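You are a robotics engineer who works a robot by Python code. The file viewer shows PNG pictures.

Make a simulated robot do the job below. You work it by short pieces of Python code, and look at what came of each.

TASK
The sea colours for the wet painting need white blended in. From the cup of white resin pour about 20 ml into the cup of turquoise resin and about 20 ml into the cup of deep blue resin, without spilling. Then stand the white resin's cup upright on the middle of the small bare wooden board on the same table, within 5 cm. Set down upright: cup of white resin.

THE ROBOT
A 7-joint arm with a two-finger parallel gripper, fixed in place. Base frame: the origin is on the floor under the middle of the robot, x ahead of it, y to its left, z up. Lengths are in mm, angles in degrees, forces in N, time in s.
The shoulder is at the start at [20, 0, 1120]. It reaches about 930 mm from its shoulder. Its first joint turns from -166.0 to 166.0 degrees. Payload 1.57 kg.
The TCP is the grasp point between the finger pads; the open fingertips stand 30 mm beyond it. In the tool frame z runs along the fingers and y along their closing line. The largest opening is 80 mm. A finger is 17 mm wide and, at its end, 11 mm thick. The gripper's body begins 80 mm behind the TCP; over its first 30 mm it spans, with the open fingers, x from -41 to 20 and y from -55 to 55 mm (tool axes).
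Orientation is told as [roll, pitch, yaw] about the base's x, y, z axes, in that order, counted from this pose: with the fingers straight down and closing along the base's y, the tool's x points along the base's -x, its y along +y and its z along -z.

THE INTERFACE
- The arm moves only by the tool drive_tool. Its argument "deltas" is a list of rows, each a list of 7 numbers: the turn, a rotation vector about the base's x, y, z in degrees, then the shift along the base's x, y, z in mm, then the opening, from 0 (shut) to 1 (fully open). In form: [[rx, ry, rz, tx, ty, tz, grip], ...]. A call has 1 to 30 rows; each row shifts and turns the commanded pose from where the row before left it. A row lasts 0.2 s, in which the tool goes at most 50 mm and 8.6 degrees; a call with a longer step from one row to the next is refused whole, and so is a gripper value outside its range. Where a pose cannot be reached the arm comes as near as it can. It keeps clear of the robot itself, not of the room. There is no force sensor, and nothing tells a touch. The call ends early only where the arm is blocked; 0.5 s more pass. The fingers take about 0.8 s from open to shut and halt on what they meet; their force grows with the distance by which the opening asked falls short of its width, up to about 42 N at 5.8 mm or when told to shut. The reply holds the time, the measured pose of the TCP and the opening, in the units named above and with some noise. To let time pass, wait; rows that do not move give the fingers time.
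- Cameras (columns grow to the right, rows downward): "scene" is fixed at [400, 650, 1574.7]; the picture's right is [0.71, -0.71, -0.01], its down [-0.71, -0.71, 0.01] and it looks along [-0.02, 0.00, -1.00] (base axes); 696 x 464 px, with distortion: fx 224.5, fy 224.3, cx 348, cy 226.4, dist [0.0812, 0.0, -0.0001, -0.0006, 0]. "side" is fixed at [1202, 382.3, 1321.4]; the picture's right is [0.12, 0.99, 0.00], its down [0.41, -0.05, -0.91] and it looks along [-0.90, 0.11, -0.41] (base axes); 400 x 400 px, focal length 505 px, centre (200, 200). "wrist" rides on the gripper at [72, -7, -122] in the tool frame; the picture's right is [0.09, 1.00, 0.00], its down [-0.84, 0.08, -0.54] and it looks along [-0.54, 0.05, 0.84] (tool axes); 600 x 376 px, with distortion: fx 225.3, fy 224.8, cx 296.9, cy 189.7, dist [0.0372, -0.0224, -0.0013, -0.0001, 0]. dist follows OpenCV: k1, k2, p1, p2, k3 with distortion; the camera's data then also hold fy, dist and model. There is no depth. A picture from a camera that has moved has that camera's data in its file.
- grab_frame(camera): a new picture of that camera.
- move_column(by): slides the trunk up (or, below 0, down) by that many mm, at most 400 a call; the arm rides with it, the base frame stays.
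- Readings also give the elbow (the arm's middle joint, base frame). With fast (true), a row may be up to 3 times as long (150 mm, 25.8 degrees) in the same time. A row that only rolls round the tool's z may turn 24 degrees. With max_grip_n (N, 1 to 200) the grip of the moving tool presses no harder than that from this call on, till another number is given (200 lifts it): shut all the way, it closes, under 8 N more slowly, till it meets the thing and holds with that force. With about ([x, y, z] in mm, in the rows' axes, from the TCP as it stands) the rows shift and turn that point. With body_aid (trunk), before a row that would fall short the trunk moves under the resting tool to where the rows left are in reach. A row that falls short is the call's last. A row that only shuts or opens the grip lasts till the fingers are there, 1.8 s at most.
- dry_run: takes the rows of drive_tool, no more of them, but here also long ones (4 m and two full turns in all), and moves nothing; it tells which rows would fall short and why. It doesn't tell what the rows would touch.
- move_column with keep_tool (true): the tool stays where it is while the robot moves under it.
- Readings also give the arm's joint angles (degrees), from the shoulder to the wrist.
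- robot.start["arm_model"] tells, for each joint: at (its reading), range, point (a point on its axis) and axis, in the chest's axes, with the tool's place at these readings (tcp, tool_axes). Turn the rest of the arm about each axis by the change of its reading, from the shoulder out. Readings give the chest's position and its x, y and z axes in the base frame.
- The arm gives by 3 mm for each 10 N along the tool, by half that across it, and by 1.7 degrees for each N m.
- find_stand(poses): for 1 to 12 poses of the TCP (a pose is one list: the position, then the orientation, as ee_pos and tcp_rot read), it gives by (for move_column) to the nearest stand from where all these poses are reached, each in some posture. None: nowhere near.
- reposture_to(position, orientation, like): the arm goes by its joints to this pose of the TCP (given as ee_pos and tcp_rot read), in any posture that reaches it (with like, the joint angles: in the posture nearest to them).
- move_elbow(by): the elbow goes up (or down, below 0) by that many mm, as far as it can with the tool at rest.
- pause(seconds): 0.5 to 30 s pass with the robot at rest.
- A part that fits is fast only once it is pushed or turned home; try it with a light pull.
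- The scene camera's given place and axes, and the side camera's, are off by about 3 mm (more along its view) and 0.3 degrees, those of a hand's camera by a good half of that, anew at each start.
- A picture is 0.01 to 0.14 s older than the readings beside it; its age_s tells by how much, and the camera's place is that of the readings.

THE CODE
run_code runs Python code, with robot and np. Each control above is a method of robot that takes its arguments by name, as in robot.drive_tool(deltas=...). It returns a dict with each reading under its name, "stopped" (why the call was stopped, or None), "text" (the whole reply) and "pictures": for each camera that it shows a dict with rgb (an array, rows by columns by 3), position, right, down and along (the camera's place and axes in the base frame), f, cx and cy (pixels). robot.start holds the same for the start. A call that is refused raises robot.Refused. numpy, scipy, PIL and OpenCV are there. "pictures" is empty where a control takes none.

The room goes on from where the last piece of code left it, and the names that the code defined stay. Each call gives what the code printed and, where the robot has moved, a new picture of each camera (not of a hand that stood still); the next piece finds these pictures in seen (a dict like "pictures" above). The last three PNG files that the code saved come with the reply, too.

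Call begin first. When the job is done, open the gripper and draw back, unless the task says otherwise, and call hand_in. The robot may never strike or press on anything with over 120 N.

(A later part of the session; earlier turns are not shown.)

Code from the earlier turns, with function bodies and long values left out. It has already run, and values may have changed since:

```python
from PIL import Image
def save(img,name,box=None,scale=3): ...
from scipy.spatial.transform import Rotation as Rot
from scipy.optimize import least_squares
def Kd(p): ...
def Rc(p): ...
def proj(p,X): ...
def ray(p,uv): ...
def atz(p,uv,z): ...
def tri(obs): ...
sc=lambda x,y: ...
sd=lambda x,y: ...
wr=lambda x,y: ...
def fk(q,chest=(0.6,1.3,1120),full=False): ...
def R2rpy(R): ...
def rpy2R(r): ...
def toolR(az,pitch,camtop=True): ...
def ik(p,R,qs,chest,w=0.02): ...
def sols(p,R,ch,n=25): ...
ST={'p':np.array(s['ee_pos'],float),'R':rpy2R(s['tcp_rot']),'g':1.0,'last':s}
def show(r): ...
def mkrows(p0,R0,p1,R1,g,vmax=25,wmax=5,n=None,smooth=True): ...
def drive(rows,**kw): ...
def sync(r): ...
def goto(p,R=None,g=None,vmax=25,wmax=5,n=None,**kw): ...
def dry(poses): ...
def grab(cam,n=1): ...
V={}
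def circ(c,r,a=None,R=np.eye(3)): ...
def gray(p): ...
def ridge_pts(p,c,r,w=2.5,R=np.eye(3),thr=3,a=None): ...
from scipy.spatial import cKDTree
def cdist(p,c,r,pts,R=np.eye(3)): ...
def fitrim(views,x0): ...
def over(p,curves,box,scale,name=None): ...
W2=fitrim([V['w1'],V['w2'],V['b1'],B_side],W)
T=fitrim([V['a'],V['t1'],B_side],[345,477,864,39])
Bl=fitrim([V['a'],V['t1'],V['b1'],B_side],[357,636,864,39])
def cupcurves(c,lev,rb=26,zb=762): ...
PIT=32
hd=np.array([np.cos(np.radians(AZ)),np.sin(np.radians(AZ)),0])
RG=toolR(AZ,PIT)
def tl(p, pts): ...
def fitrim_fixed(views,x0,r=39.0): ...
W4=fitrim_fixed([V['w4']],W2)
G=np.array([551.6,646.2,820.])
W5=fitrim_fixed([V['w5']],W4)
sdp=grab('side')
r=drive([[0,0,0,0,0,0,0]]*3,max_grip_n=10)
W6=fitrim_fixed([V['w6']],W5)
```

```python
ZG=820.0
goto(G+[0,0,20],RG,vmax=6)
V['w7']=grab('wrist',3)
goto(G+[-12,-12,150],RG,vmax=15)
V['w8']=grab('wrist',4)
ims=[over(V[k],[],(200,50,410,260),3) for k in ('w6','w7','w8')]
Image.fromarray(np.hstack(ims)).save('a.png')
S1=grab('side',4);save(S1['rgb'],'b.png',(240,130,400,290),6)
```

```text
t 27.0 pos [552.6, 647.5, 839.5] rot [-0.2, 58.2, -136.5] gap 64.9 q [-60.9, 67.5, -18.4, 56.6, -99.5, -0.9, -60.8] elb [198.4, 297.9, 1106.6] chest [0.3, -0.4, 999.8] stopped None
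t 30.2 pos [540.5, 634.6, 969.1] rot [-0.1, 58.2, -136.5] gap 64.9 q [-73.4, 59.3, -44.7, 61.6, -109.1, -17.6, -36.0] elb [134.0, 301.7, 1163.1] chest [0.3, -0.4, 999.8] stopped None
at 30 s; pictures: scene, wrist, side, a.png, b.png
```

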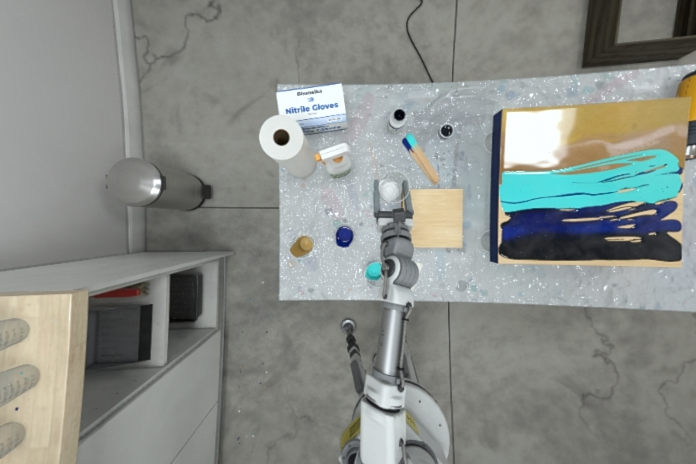

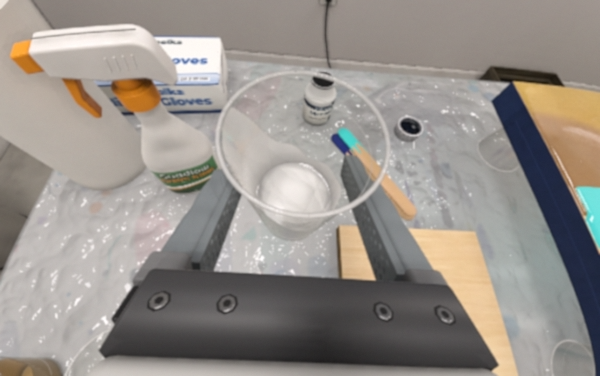

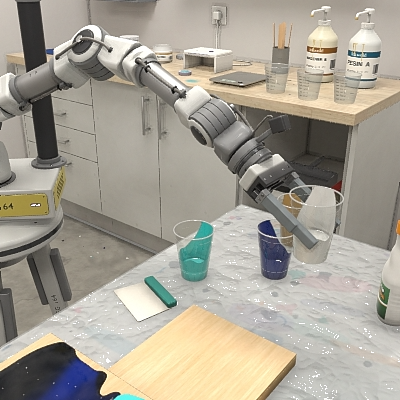

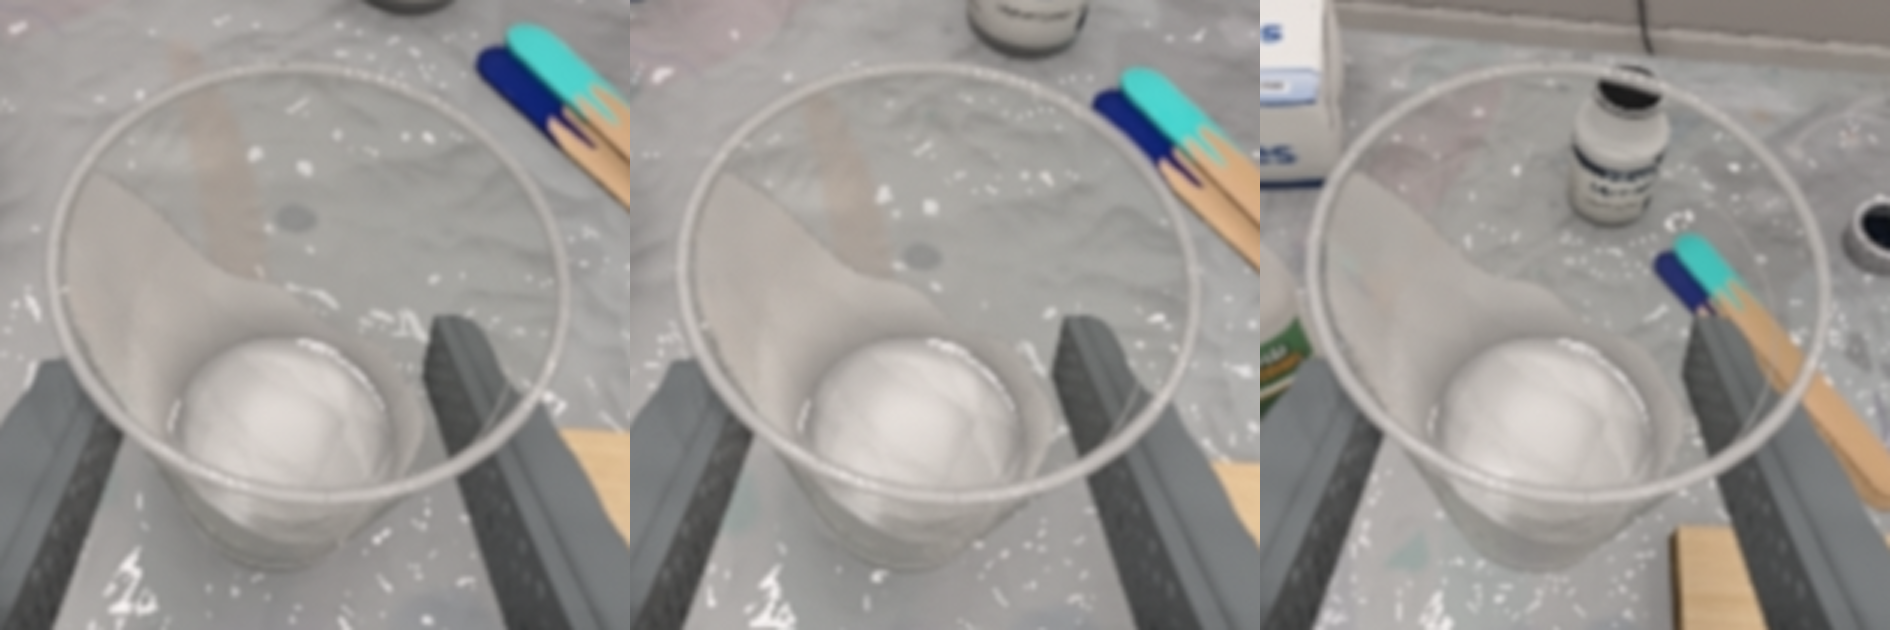

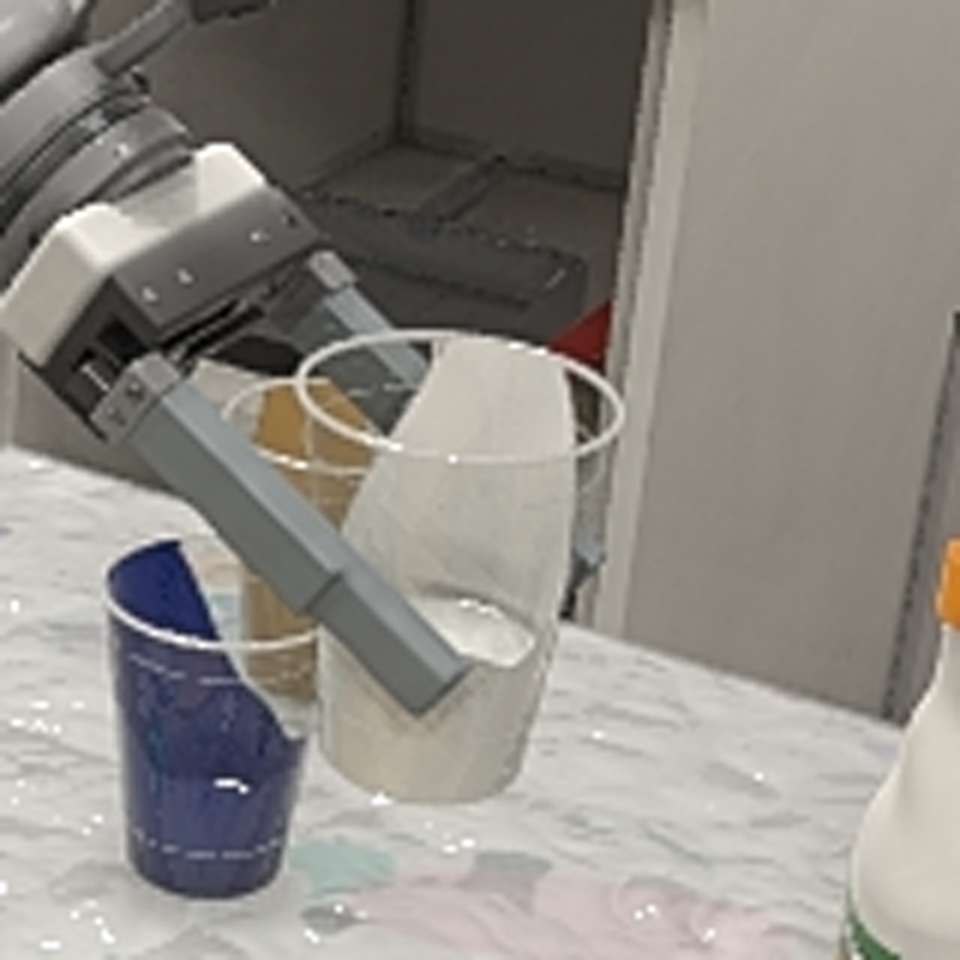

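```python
# cup frame in tool frame (taken at the grasp)
RGm=rpy2R([-0.15,58.2,-136.45])
UP_T=RGm.T@np.array([0,0,1.])
print('cup up in tool',UP_T)
PM=np.array([720,410,1060.]);RM=toolR(8,PIT)
dry([(np.array([600,560,1000.]),toolR(25,PIT)),(PM,RM)])
goto([600,560,1000.],toolR(25,PIT),vmax=15,wmax=3)
goto(PM,RM,vmax=18,wmax=3)
r=robot.pause(seconds=1.5);show(r)
M0s=grab('side',8);M0w=grab('wrist',6);M0r=r
u=proj(M0s,[PM])[0];print(u)
BOXM=(int(u[0])-55,int(u[1])-65,int(u[0])+55,int(u[1])+65)
save(M0s['rgb'],'a.png',BOXM,8)
save(M0w['rgb'],'b.png',(200,50,410,260),5)
```

```text
cup up in tool [ 0.85 -0.   -0.53]
every row is in reach
t 32.9 pos [601.3, 559.1, 999.7] rot [-0.2, 58.1, -155.2] gap 64.9 q [-77.0, 66.3, -68.1, 60.0, -118.3, -26.6, -3.7] elb [126.8, 317.3, 1130.3] chest [0.3, -0.4, 999.8] stopped None
t 36.8 pos [720.5, 409.3, 1059.2] rot [0.1, 58.0, -171.8] gap 64.9 q [-61.4, 67.2, -77.3, 49.9, -122.0, -37.7, 7.7] elb [210.5, 278.3, 1132.6] chest [0.4, -0.4, 999.8] stopped None
t 38.3 pos [720.2, 409.8, 1059.2] rot [0.1, 58.0, -171.8] gap 64.9 q [-61.4, 67.2, -77.3, 49.9, -122.0, -37.6, 7.7] elb [210.5, 278.3, 1132.6] chest [0.3, -0.4, 999.8] stopped None
[172.33 235.05]
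at 38 s; pictures: scene, wrist, side, a.png, b.png
```

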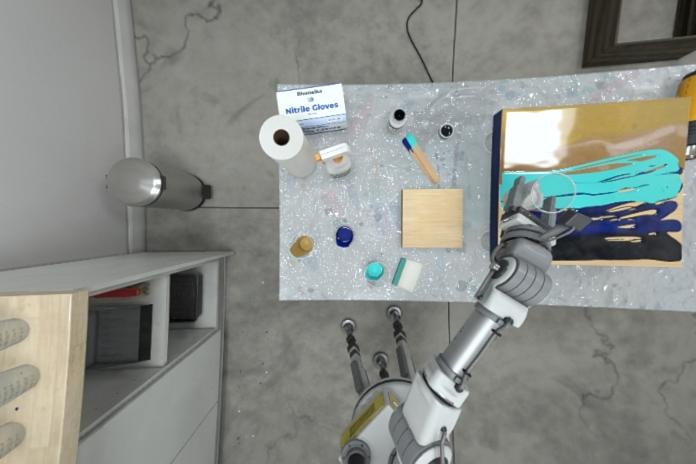

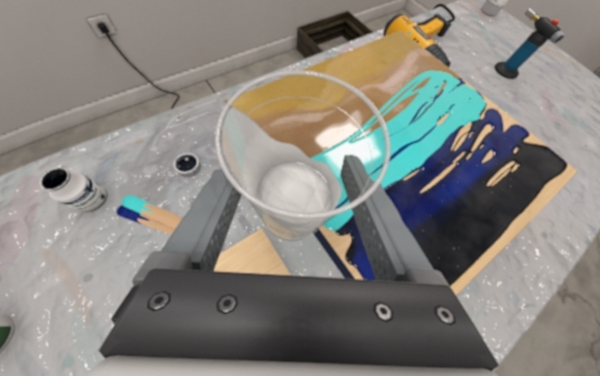

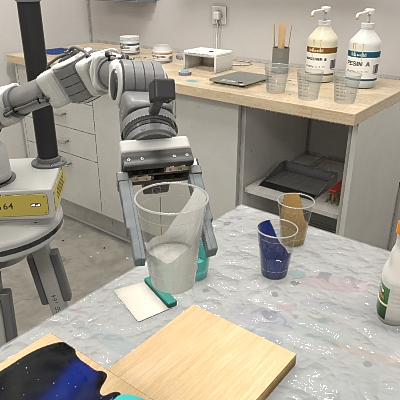

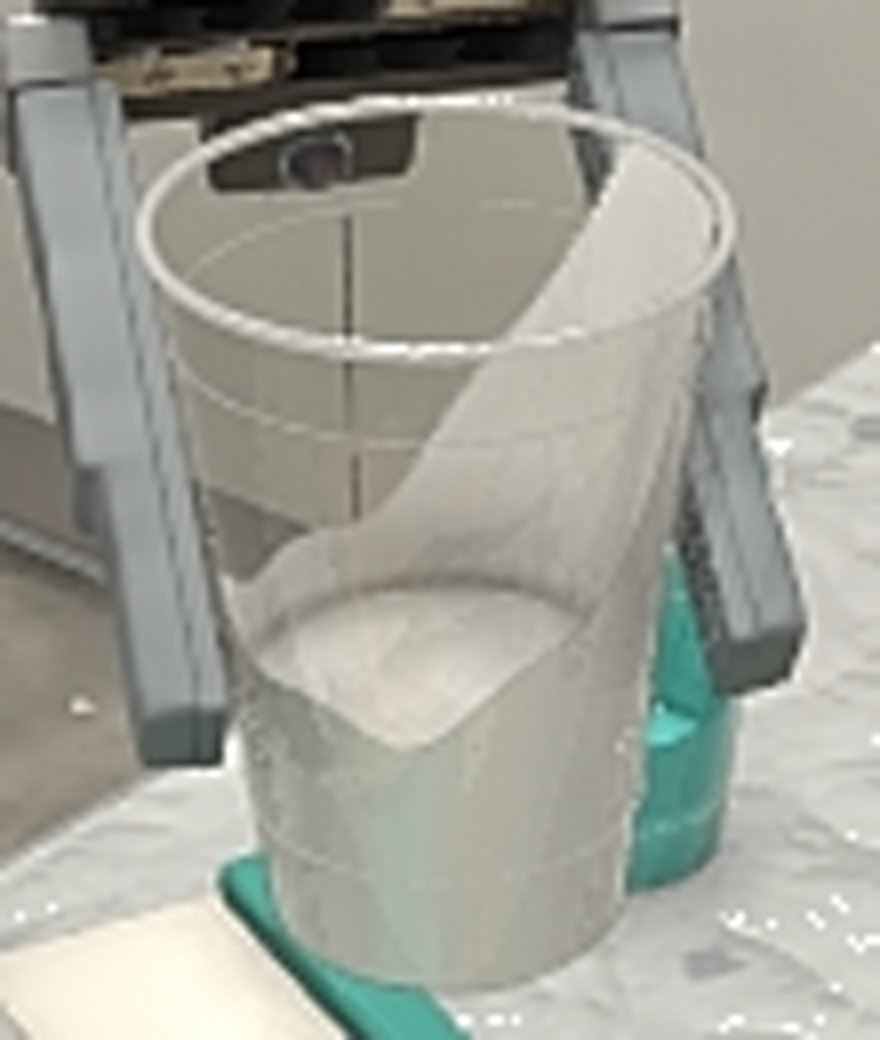

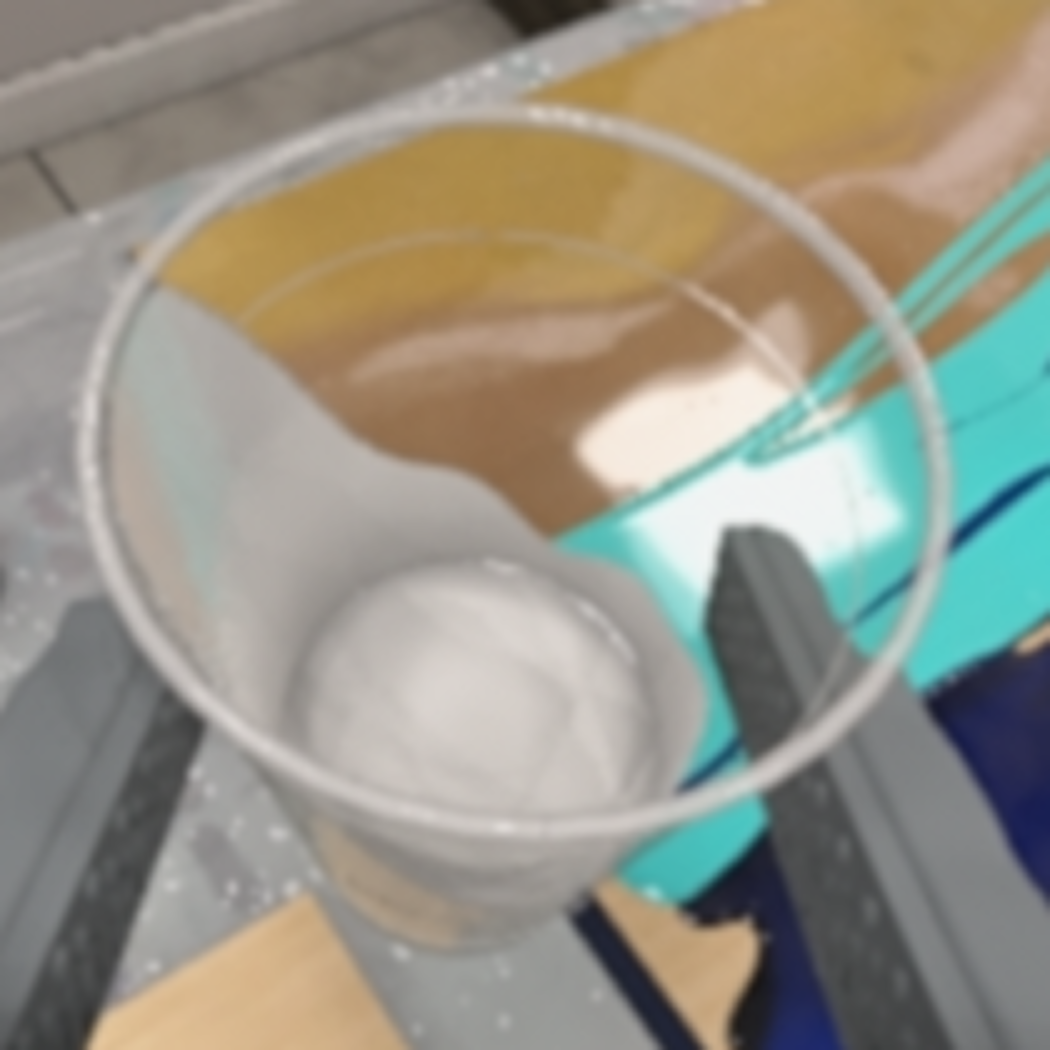

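```python
def zpx(box,scale,pts): return (np.array(pts,float)+.5)/scale-.5+np.array(box[:2])
pm=np.array(M0r['ee_pos']);Rm=rpy2R(M0r['tcp_rot'])
c0=pm+Rm@np.array([40.,-1,-24.1]);print(c0)
# rim in the side picture, position with x held to the arm's value
x=c0.copy()
for w in (4,2.5,1.5):
    P=ridge_pts(M0s,x,38.5,w)
    rr=least_squares(lambda y:cdist(M0s,[c0[0],y[0],y[1]],y[2],P),[x[1],x[2],38.5],loss='soft_l1',f_scale=.3);x=np.array([c0[0],rr.x[0],rr.x[1]])
print(x,rr.x[2],np.median(np.abs(rr.fun)));CM=x
def fitring(pts,r0,z0,fixr=None):
    P=zpx(BOXM,8,pts)
    if fixr is None:
        rr=least_squares(lambda y:cdist(M0s,[CM[0],CM[1],CM[2]-y[0]],y[1],P),[z0,r0])
    else: rr=least_squares(lambda y:cdist(M0s,[CM[0],CM[1],CM[2]-y[0]],fixr,P),[z0])
    print('depth below rim, r',rr.x,rr.fun);return rr.x
up=fitring([(182,285),(260,232),(380,205),(520,205),(180,372),(260,420),(380,443),(520,437),(625,411)],36,17)
bt=fitring([(275,905),(310,950),(380,979),(460,990),(540,975),(600,940),(626,900)],26,102)
lo=fitring([(262,833),(340,868),(440,884),(520,876),(610,843)],28,80)
lq=fitring([(262,645),(310,612),(370,592),(440,583),(510,592),(575,614)],29,72,fixr=28.5)
over(M0s,[circ(CM,38.5),circ(CM-[0,0,up[0]],up[1]),circ(CM-[0,0,bt[0]],bt[1]),circ(CM-[0,0,lo[0]],lo[1]),circ(CM-[0,0,lq[0]],28.5)],BOXM,8,'a.png');
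```

```text
[ 720.8   410.94 1105.89]
[ 720.8   409.69 1105.85] 38.43889155510415 0.32862866364842624
depth below rim, r [14.21 36.73] [ 0.4  -0.26 -0.2  -0.15  0.28 -0.01 -0.1  -0.08 -0.3 ]
depth below rim, r [103.27  24.9 ] [-0.29  0.13  0.29 -0.25 -0.21  0.07  0.25]
depth below rim, r [82.56 30.69] [-0.03  0.29 -0.11 -0.11 -0.05]
depth below rim, r [70.9] [-0.39 -0.44 -0.39 -0.34  0.4   1.1 ]
at 38 s; pictures: a.png
```

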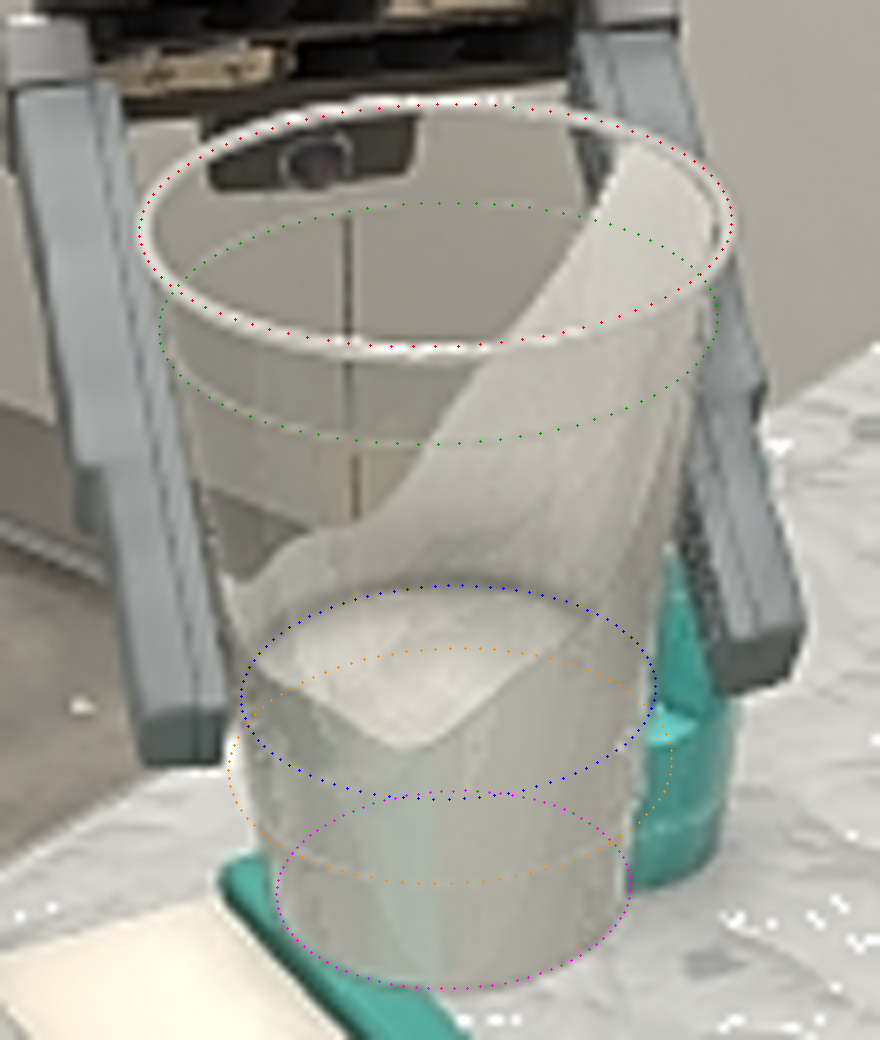

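```python
H=103.;rb_in=24.5;rt_in=37.5
hh=np.linspace(1,H,600);rr_=rb_in+(rt_in-rb_in)*hh/H
def vol_level(h): return np.trapezoid(np.pi*rr_**2*(hh<=h),hh)/1000 if hasattr(np,'trapezoid') else np.trapz(np.pi*rr_**2*(hh<=h),hh)/1000
def vol_tilt(th,head=0):
    t=np.radians(th)
    x0=rt_in-((H-hh)*np.cos(t)+head)/np.sin(t)   # wet where x>x0
    c=np.clip(x0/rr_,-1,1);A=rr_**2*(np.arccos(c)-c*np.sqrt(1-c*c))
    return np.sum(A)*(hh[1]-hh[0])/1000
print([(h,round(vol_level(h),1)) for h in (10,14,18,22,26,30,31,32)])
for th in range(60,84,2): print(th,[round(vol_tilt(th,hd_),1) for hd_ in (0,1,2,3,4)])
C_T=np.array([40.,-0.8,-24.1])
def pourpose(L,azu,th,phi=55):
    R0=toolR(azu+phi,PIT)
    # make the cup exactly upright
    upb=R0@UP_T;ax=np.cross(upb,[0,0,1.]);R0=Rot.from_rotvec(ax).as_matrix()@R0
    u=np.array([np.cos(np.radians(azu)),np.sin(np.radians(azu)),0]);w=np.array([-u[1],u[0],0])
    lipT=C_T+R0.T@u*38.5
    R=Rot.from_rotvec(w*np.radians(th)).as_matrix()@R0
    return np.array(L,float)-R@lipT,R
e1=np.array([0,1.,0]);e2=np.cross(UP_T,e1)
RCUP_T=np.array([e1,e2,UP_T]).T
cupT=np.vstack([circ(C_T-UP_T*d,39.5 if d==0 else 38-13*d/103,None,RCUP_T) for d in np.linspace(0,104,27)])
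def box(x,y,z,st=4): return np.array([[a,b,c] for a in np.linspace(*x,int((x[1]-x[0])/st)+2) for b in np.linspace(*y,int((y[1]-y[0])/st)+2) for c in np.linspace(*z,int((z[1]-z[0])/st)+2)])
gripT=np.vstack([box((-9,9),(32,46),(-10,30)),box((-9,9),(-46,-32),(-10,30)),box((-10,10),(32,52),(-80,-10)),box((-10,10),(-52,-32),(-80,-10)),box((-41,20),(-55,55),(-110,-80),8),box((-45,45),(-50,50),(-270,-110),12),box((50,95),(-30,15),(-150,-105),8)])
Gd=np.array([238.,703,867.5,39])
def cupcloud(c): return np.vstack([circ(c[:3]-[0,0,d],40-15*d/103) for d in np.linspace(0,103,20)])
OBS={'turq':cKDTree(cupcloud(T)),'blue':cKDTree(cupcloud(Bl)),'gold':cKDTree(cupcloud(Gd)),'spray':cKDTree(box((450,560),(770,870),(765,990),15))}
def clear(p,R):
    a=cupT@R.T+p;b=gripT@R.T+p
    return {k:(round(t.query(a)[0].min()),round(t.query(b)[0].min())) for k,t in OBS.items()},round(a[:,2].min()),round(b[:,2].min())
def lipz(th): return 867.5+max(24,10+104*np.cos(np.radians(th+7.2)))
def ppose(c,azu,th,back=3,dz=0):
    u=np.array([np.cos(np.radians(azu)),np.sin(np.radians(azu)),0])
    return pourpose(np.r_[c[:2],lipz(th)+dz]-back*u,azu,th)
for nm,c,azu in (('T',T,10),('B',Bl,12)):
    for th in (0,20,40,55,65,70,75,80):
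        p,R=ppose(c,azu,th);print(nm,th,p.round(0),round(lipz(th)),clear(p,R),(p-225*R[:,2]).round(0))
path=[(np.array([560,450,1020.]),toolR(45,PIT)),ppose(T,10,0,dz=20)]+[ppose(T,10,th) for th in (0,20,40,60,80,60,40,20,0)]+[ppose(Bl,12,th) for th in (0,20,40,60,82,60,40,20,0)]+[(np.array([617,459,900.]),toolR(44,PIT)),(np.array([617,459,840.]),toolR(44,PIT))]
dry(path)
```

```text
[(10, np.float64(17.8)), (14, np.float64(26.5)), (18, np.float64(35.2)), (22, np.float64(44.5)), (26, np.float64(53.9)), (30, np.float64(64.0)), (31, np.float64(66.5)), (32, np.float64(69.1))]
60 [np.float64(101.0), np.float64(106.8), np.float64(112.6), np.float64(118.6), np.float64(124.5)]
62 [np.float64(88.9), np.float64(94.6), np.float64(100.4), np.float64(106.4), np.float64(112.4)]
64 [np.float64(77.0), np.float64(82.5), np.float64(88.3), np.float64(94.1), np.float64(100.1)]
66 [np.float64(65.4), np.float64(70.8), np.float64(76.4), np.float64(82.1), np.float64(87.9)]
68 [np.float64(54.4), np.float64(59.6), np.float64(64.9), np.float64(70.4), np.float64(76.0)]
70 [np.float64(44.0), np.float64(48.9), np.float64(53.9), np.float64(59.2), np.float64(64.6)]
72 [np.float64(34.3), np.float64(38.8), np.float64(43.6), np.float64(48.6), np.float64(53.8)]
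74 [np.float64(25.3), np.float64(29.5), np.float64(34.0), np.float64(38.7), np.float64(43.6)]
76 [np.float64(17.3), np.float64(21.1), np.float64(25.1), np.float64(29.5), np.float64(34.1)]
78 [np.float64(10.3), np.float64(13.6), np.float64(17.2), np.float64(21.1), np.float64(25.3)]
80 [np.float64(4.6), np.float64(7.3), np.float64(10.3), np.float64(13.8), np.float64(17.5)]
82 [np.float64(0.7), np.float64(2.4), np.float64(4.8), np.float64(7.6), np.float64(10.8)]
T 0 [306. 465. 934.] 981 ({'turq': (9, 50), 'blue': (110, 120), 'gold': (181, 165), 'spray': (297, 308)}, 877, 910) [ 225.  292. 1053.]
T 20 [292. 463. 939.] 970 ({'turq': (15, 38), 'blue': (125, 129), 'gold': (181, 170), 'spray': (296, 318)}, 877, 900) [ 258.  298. 1088.]
T 40 [285. 462. 937.] 948 ({'turq': (34, 19), 'blue': (129, 132), 'gold': (183, 173), 'spray': (295, 325)}, 877, 887) [ 305.  306. 1098.]
T 55 [284. 462. 931.] 926 ({'turq': (35, 12), 'blue': (117, 134), 'gold': (182, 172), 'spray': (292, 324)}, 878, 876) [ 345.  313. 1088.]
T 65 [286. 462. 924.] 909 ({'turq': (29, 7), 'blue': (108, 134), 'gold': (181, 171), 'spray': (290, 313)}, 878, 869) [ 373.  318. 1074.]
T 70 [287. 462. 921.] 901 ({'turq': (24, 8), 'blue': (104, 132), 'gold': (180, 170), 'spray': (289, 308)}, 878, 866) [ 387.  321. 1064.]
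T 75 [289. 462. 916.] 892 ({'turq': (19, 8), 'blue': (99, 129), 'gold': (179, 168), 'spray': (287, 304)}, 878, 861) [ 401.  323. 1053.]
T 80 [292. 463. 921.] 892 ({'turq': (22, 11), 'blue': (99, 129), 'gold': (180, 171), 'spray': (286, 302)}, 887, 865) [ 415.  325. 1050.]
B 0 [319. 623. 934.] 981 ({'turq': (89, 74), 'blue': (9, 50), 'gold': (48, 49), 'spray': (157, 157)}, 877, 910) [ 244.  447. 1053.]
B 20 [305. 621. 939.] 970 ({'turq': (93, 81), 'blue': (15, 39), 'gold': (39, 60), 'spray': (157, 171)}, 877, 900) [ 277.  454. 1088.]
B 40 [298. 619. 937.] 948 ({'turq': (98, 79), 'blue': (35, 20), 'gold': (37, 64), 'spray': (156, 185)}, 877, 887) [ 323.  464. 1098.]
B 55 [297. 619. 931.] 926 ({'turq': (98, 73), 'blue': (35, 13), 'gold': (38, 65), 'spray': (154, 172)}, 878, 876) [ 363.  473. 1088.]
B 65 [299. 619. 924.] 909 ({'turq': (96, 66), 'blue': (29, 7), 'gold': (39, 63), 'spray': (152, 155)}, 878, 869) [ 391.  479. 1074.]
B 70 [300. 620. 921.] 901 ({'turq': (94, 62), 'blue': (25, 8), 'gold': (39, 62), 'spray': (151, 148)}, 878, 866) [ 405.  482. 1064.]
B 75 [302. 620. 916.] 892 ({'turq': (91, 57), 'blue': (19, 8), 'gold': (39, 60), 'spray': (149, 143)}, 878, 861) [ 419.  485. 1053.]
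B 80 [305. 620. 921.] 892 ({'turq': (93, 60), 'blue': (23, 11), 'gold': (45, 61), 'spray': (147, 139)}, 887, 865) [ 433.  487. 1050.]
every row is in reach
at 38 s; pictures: scene, wrist, side
```

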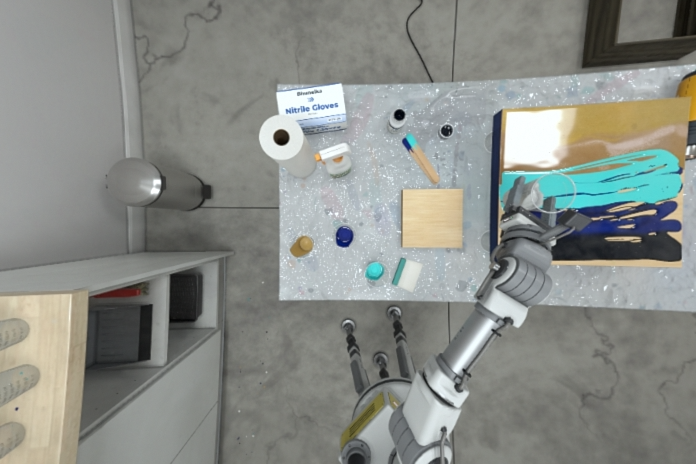

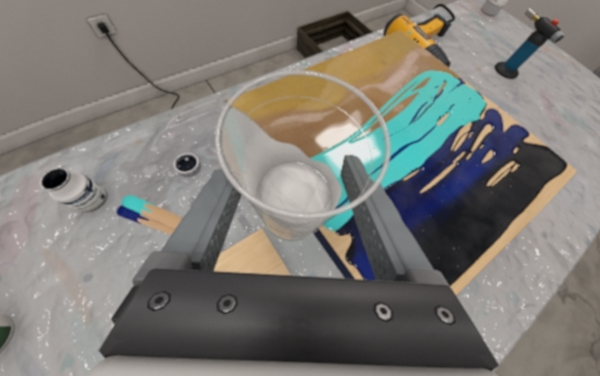

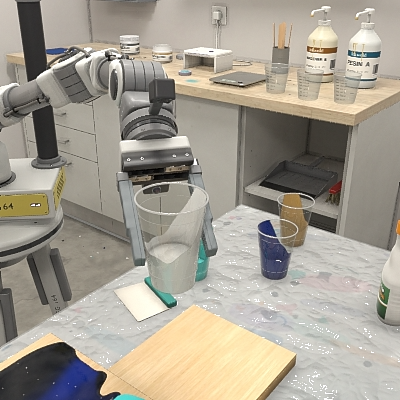

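```python
camT=Rm.T@(M0w['position']-pm);camR=Rc(M0w)@Rm
print(camT,camR)
def fakecam(p,R):
    d=dict(M0w);d['position']=p+R@camT;rr=camR@R.T;d['right'],d['down'],d['along']=rr;return d
def lipz(th): return 867.5+max(28,15+104*np.cos(np.radians(th+7.2)))
def ppose(c,azu,th,back=3,dz=0,phi=45):
    u=np.array([np.cos(np.radians(azu)),np.sin(np.radians(azu)),0])
    return pourpose(np.r_[c[:2],lipz(th)+dz]-back*u,azu,th,phi)
for phi in (35,45,55):
  for th in (66,70,76):
    p,R=ppose(Bl,15,th,phi=phi);wc=p-225*R[:,2]
    d=fakecam(p,R)
    uv=proj(d,circ([Bl[0],Bl[1],792],27.5))
    print(phi,th,round(lipz(th)),clear(p,R),wc.round(0),round(np.linalg.norm(wc-[20,0,1000])),'liq px',uv.min(0).round(),uv.max(0).round(),'lip',proj(d,[[Bl[0],Bl[1],lipz(th)]]).round())
```

```text
[  72.54   -7.83 -121.89] [[ 0.09  1.   -0.  ]
 [-0.84  0.08 -0.54]
 [-0.54  0.05  0.84]]
35 66 913 ({'turq': (95, 73), 'blue': (33, 17), 'gold': (46, 58), 'spray': (154, 140)}, 883, 879) [ 371.  522. 1120.] 640 liq px [370.  24.] [440.  98.] lip [[354.  81.]]
35 70 906 ({'turq': (93, 71), 'blue': (29, 17), 'gold': (47, 56), 'spray': (153, 133)}, 883, 875) [ 385.  525. 1113.] 650 liq px [373.  12.] [447.  90.] lip [[354.  81.]]
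35 76 896 ({'turq': (91, 69), 'blue': (24, 17), 'gold': (47, 53), 'spray': (151, 125)}, 884, 870) [ 406.  531. 1102.] 664 liq px [376.  -7.] [456.  80.] lip [[354.  81.]]
45 66 913 ({'turq': (95, 71), 'blue': (33, 12), 'gold': (46, 63), 'spray': (154, 147)}, 883, 876) [ 386.  499. 1100.] 627 liq px [395.  40.] [469. 114.] lip [[365.  88.]]
45 70 906 ({'turq': (93, 69), 'blue': (29, 12), 'gold': (47, 61), 'spray': (153, 140)}, 883, 872) [ 399.  503. 1093.] 636 liq px [398.  28.] [478. 106.] lip [[365.  88.]]
45 76 896 ({'turq': (91, 66), 'blue': (24, 13), 'gold': (47, 59), 'spray': (151, 132)}, 884, 867) [ 418.  508. 1081.] 650 liq px [403.   9.] [489.  96.] lip [[365.  88.]]
55 66 913 ({'turq': (95, 68), 'blue': (33, 10), 'gold': (46, 67), 'spray': (154, 152)}, 883, 874) [ 402.  481. 1077.] 619 liq px [417.  59.] [499. 133.] lip [[375.  97.]]
55 70 906 ({'turq': (93, 65), 'blue': (29, 10), 'gold': (47, 66), 'spray': (153, 146)}, 883, 871) [ 413.  484. 1069.] 627 liq px [422.  47.] [508. 127.] lip [[375.  97.]]
55 76 896 ({'turq': (91, 61), 'blue': (24, 10), 'gold': (47, 64), 'spray': (151, 139)}, 884, 866) [ 429.  489. 1056.] 640 liq px [428.  28.] [521. 117.] lip [[375.  97.]]
at 38 s; pictures: none, as the robot has not moved
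```

```python
AZU=15
goto([560,450,1020.],toolR(40,PIT),vmax=20,wmax=3)
p,R=ppose(T,AZU,0,dz=20)
goto(p,R,vmax=20,wmax=3)
r=robot.pause(seconds=1.0)
U0w=grab('wrist',6);U0s=grab('side',8)
def tiltrows(c,th0,th1,n,azu=None,dz0=0,dz1=0,smooth=True):
    azu=AZU if azu is None else azu
    t=np.linspace(0,1,n+1)[1:]
    if smooth:t=3*t**2-2*t**3
    p,R=ST['p'],ST['R'];rows=[]
    for k in t:
        p1,R1=ppose(c,azu,th0+(th1-th0)*k,dz=dz0+(dz1-dz0)*k)
        rows+=mkrows(p,R,p1,R1,0,n=1);p,R=p1,R1
    return rows
def state(r):
    R=rpy2R(r['tcp_rot']);p=np.array(r['ee_pos']);upb=R@UP_T
    th=np.degrees(np.arccos(upb[2]));d=np.array([0,0,-1.]);d=d-upb*(d@upb);d/=np.linalg.norm(d)+1e-9
    return th,p+R@C_T+38.5*d
r=drive(tiltrows(T,0,45,20,dz0=20,dz1=5));show(r);print(state(r))
a=grab('wrist',3);b=grab('side',3)
save(a['rgb'],'a.png',(190,0,520,260),4);save(b['rgb'],'b.png',(110,110,310,300),6)
```

```text
t 41.8 pos [560.0, 448.5, 1020.9] rot [0.0, 58.1, -140.2] gap 64.9 q [-58.7, 31.8, -26.2, 93.5, -78.8, -10.4, -91.8] elb [146.3, 176.5, 1289.2] chest [0.3, -0.3, 999.1] stopped None
t 47.3 pos [306.3, 461.6, 958.9] rot [0.1, 58.6, -120.0] gap 64.9 q [-81.1, 17.6, -26.5, 129.7, -17.3, -25.7, -159.9] elb [56.9, 138.2, 1334.8] chest [1.0, 0.1, 1002.1] stopped None
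t 52.5 pos [286.1, 455.4, 945.5] rot [-31.9, 19.6, -142.0] gap 64.9 q [-46.4, 20.2, 2.1, 111.6, -127.3, -35.1, -36.2] elb [129.0, 114.1, 1327.5] chest [0.7, -0.1, 1000.9] stopped None
(np.float64(44.98985850894742), array([344.01, 471.79, 951.37]))
at 52 s; pictures: scene, wrist, side, a.png, b.png
```

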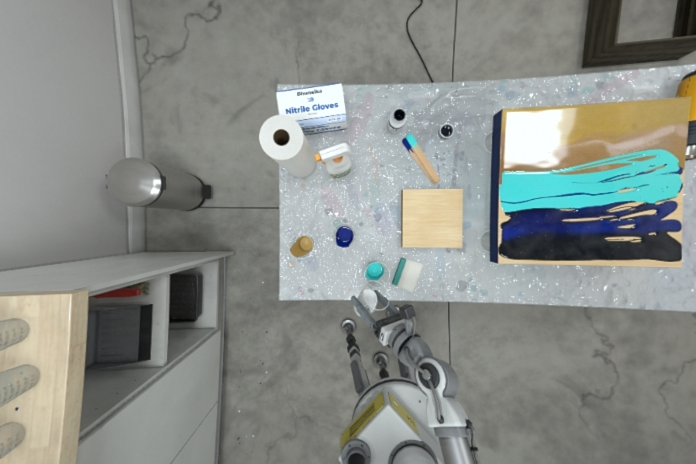

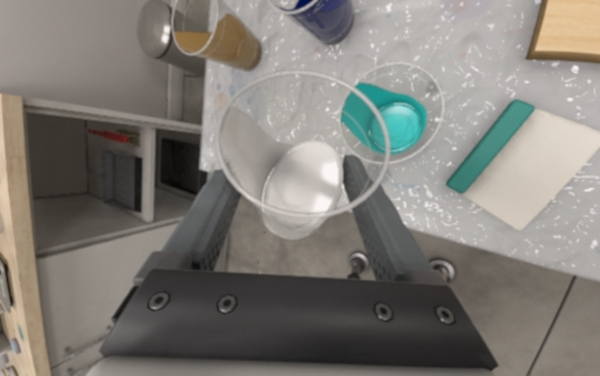

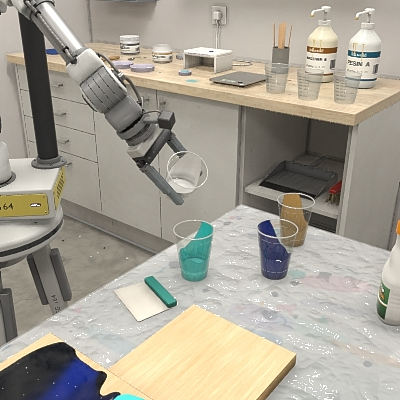

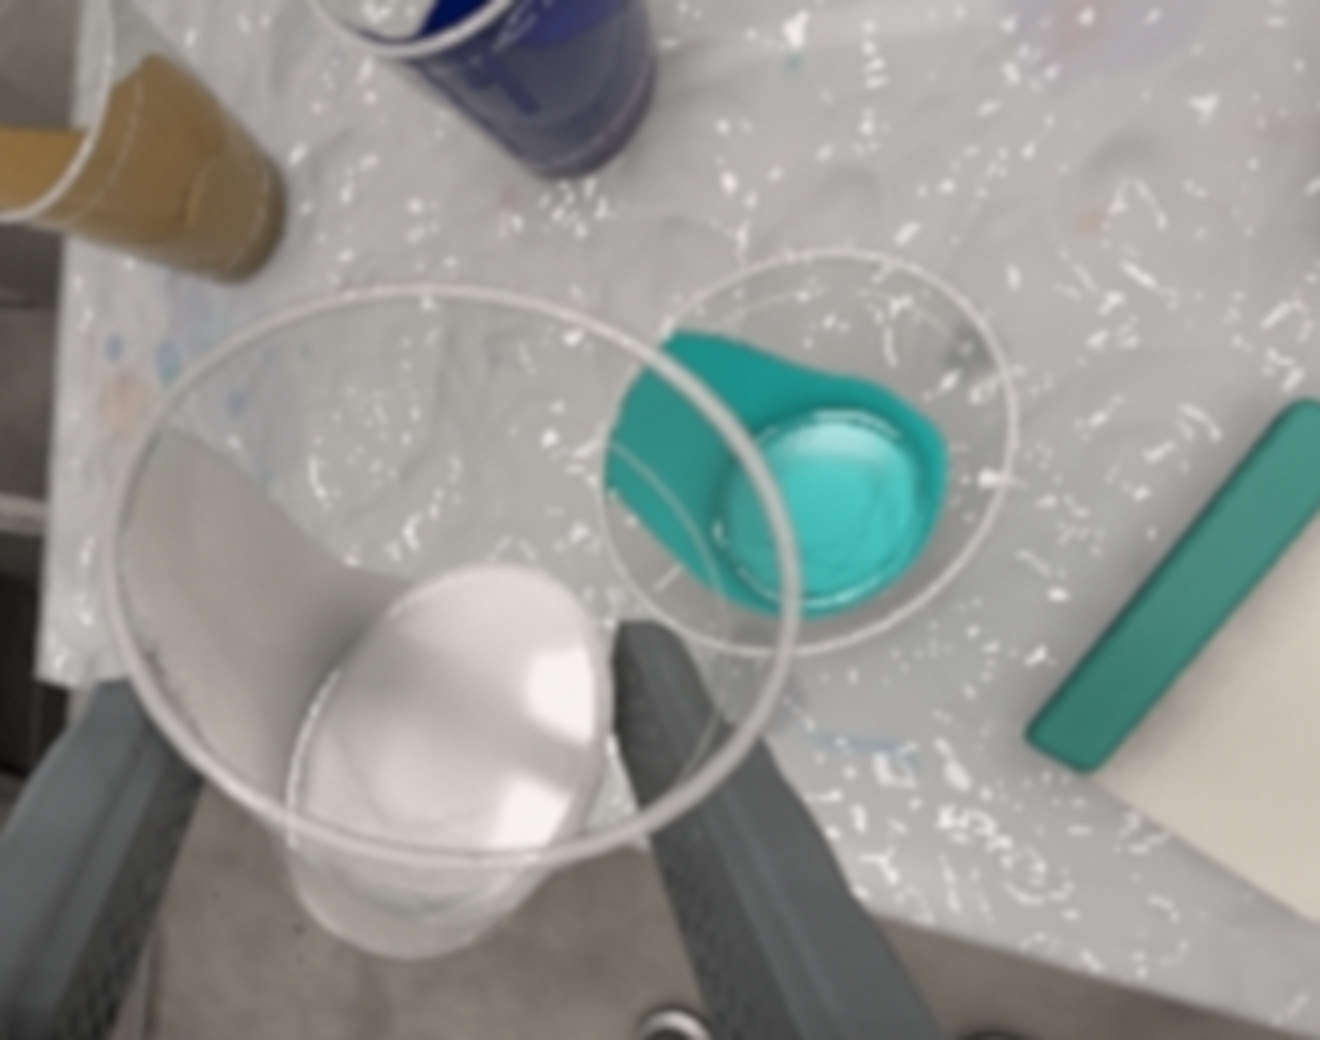

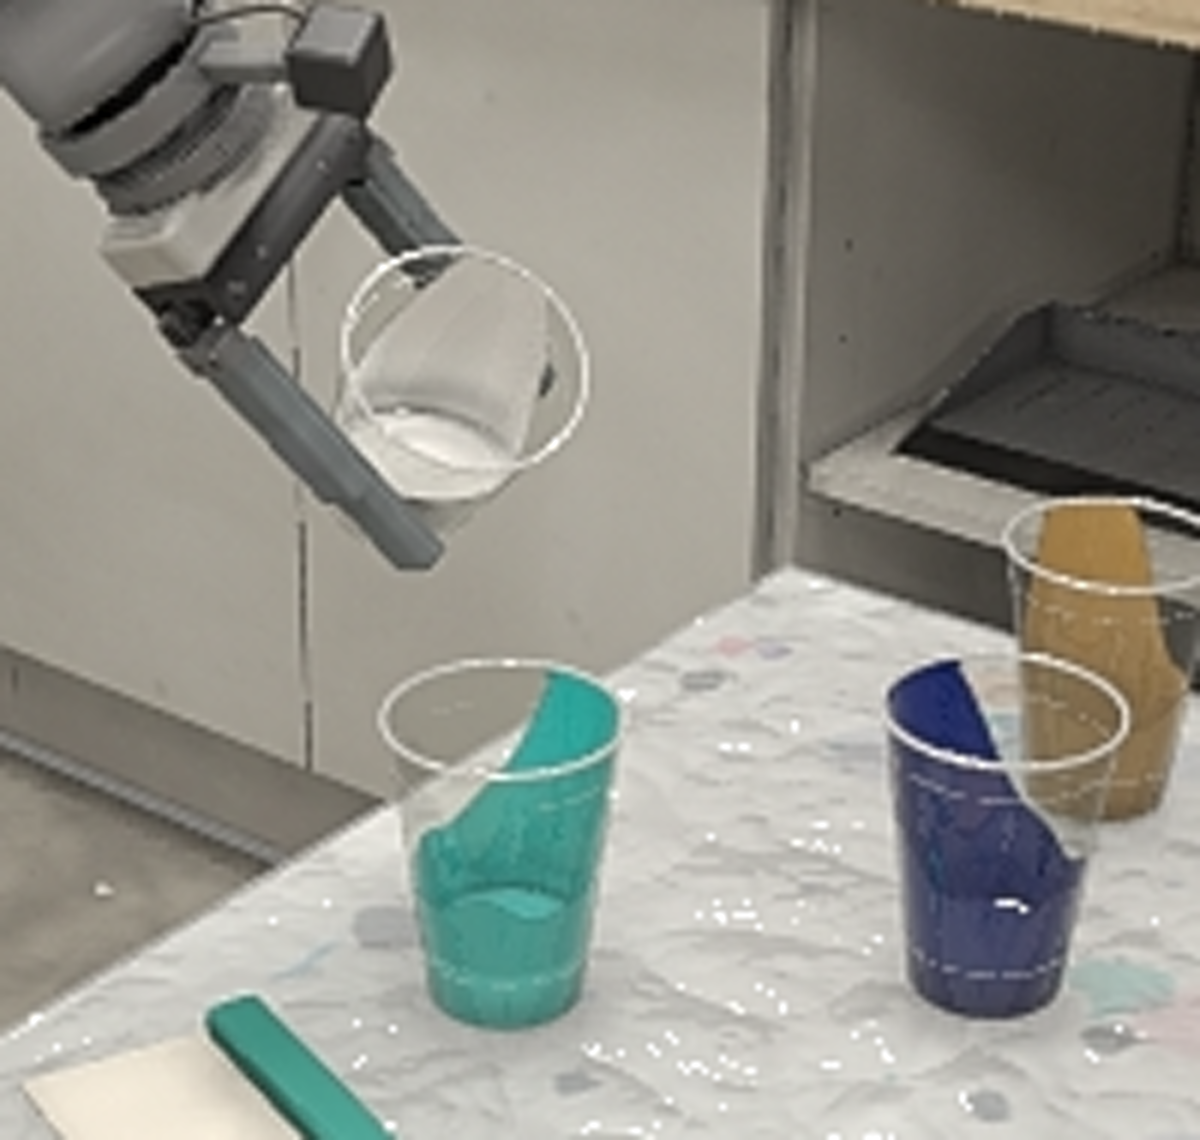

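```python
from scipy.optimize import brentq
def outline(r,Vml):
    R=rpy2R(r['tcp_rot']);p=np.array(r['ee_pos']);upb=R@UP_T;th=np.degrees(np.arccos(upb[2]));t=np.radians(th)
    d=np.array([0,0,-1.]);d=d-upb*(d@upb);d/=np.linalg.norm(d);e=np.cross(upb,d)
    head=brentq(lambda h:vol_tilt(th,h)-Vml,-100,30)
    c=p+R@C_T;out=[]
    for a in np.radians(np.arange(0,360,3)):
        # solve r(h)cos a = rt-((H-h)cos t+head)/sin t
        k=(rt_in-rb_in)/H
        h=(rt_in-(H*np.cos(t)+head)/np.sin(t)-rb_in*np.cos(a))/(k*np.cos(a)-np.cos(t)/np.sin(t))
        if 0<=h<=H: out.append(c-upb*(H-h)+(rb_in+k*h)*(np.cos(a)*d+np.sin(a)*e))
    return np.array(out),head
def campose(p):
    R=Rc(p).T@camR;R=Rot.from_matrix(R).as_matrix();return {'tcp_rot':R2rpy(R),'ee_pos':p['position']-R@camT}
r=drive(tiltrows(T,45,60,12,dz0=5,dz1=0));show(r);print(state(r))
r=robot.pause(seconds=2)
a=grab('wrist',4);b=grab('side',4);T60w=a;T60s=b
cp=campose(a)
over(a,[outline(cp,v)[0] for v in (58,66,74)]+[circ(T[:3],39)],(200,10,490,260),5,'a.png');print([outline(cp,v)[1] for v in (58,66,74)])
save(b['rgb'],'b.png',(130,130,260,290),7)
```

```text
t 55.2 pos [285.8, 456.3, 932.3] rot [-37.6, 6.0, -143.3] gap 64.9 q [-44.7, 26.6, 0.7, 104.3, -129.5, -49.5, -27.6] elb [157.3, 132.9, 1307.0] chest [0.6, -0.2, 1000.9] stopped None
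(np.float64(59.676070213217905), array([343.25, 472.57, 922.72]))
[-8.890920484305342, -7.100024191876696, -5.418054481818319]
at 57 s; pictures: scene, wrist, side, a.png, b.png
```

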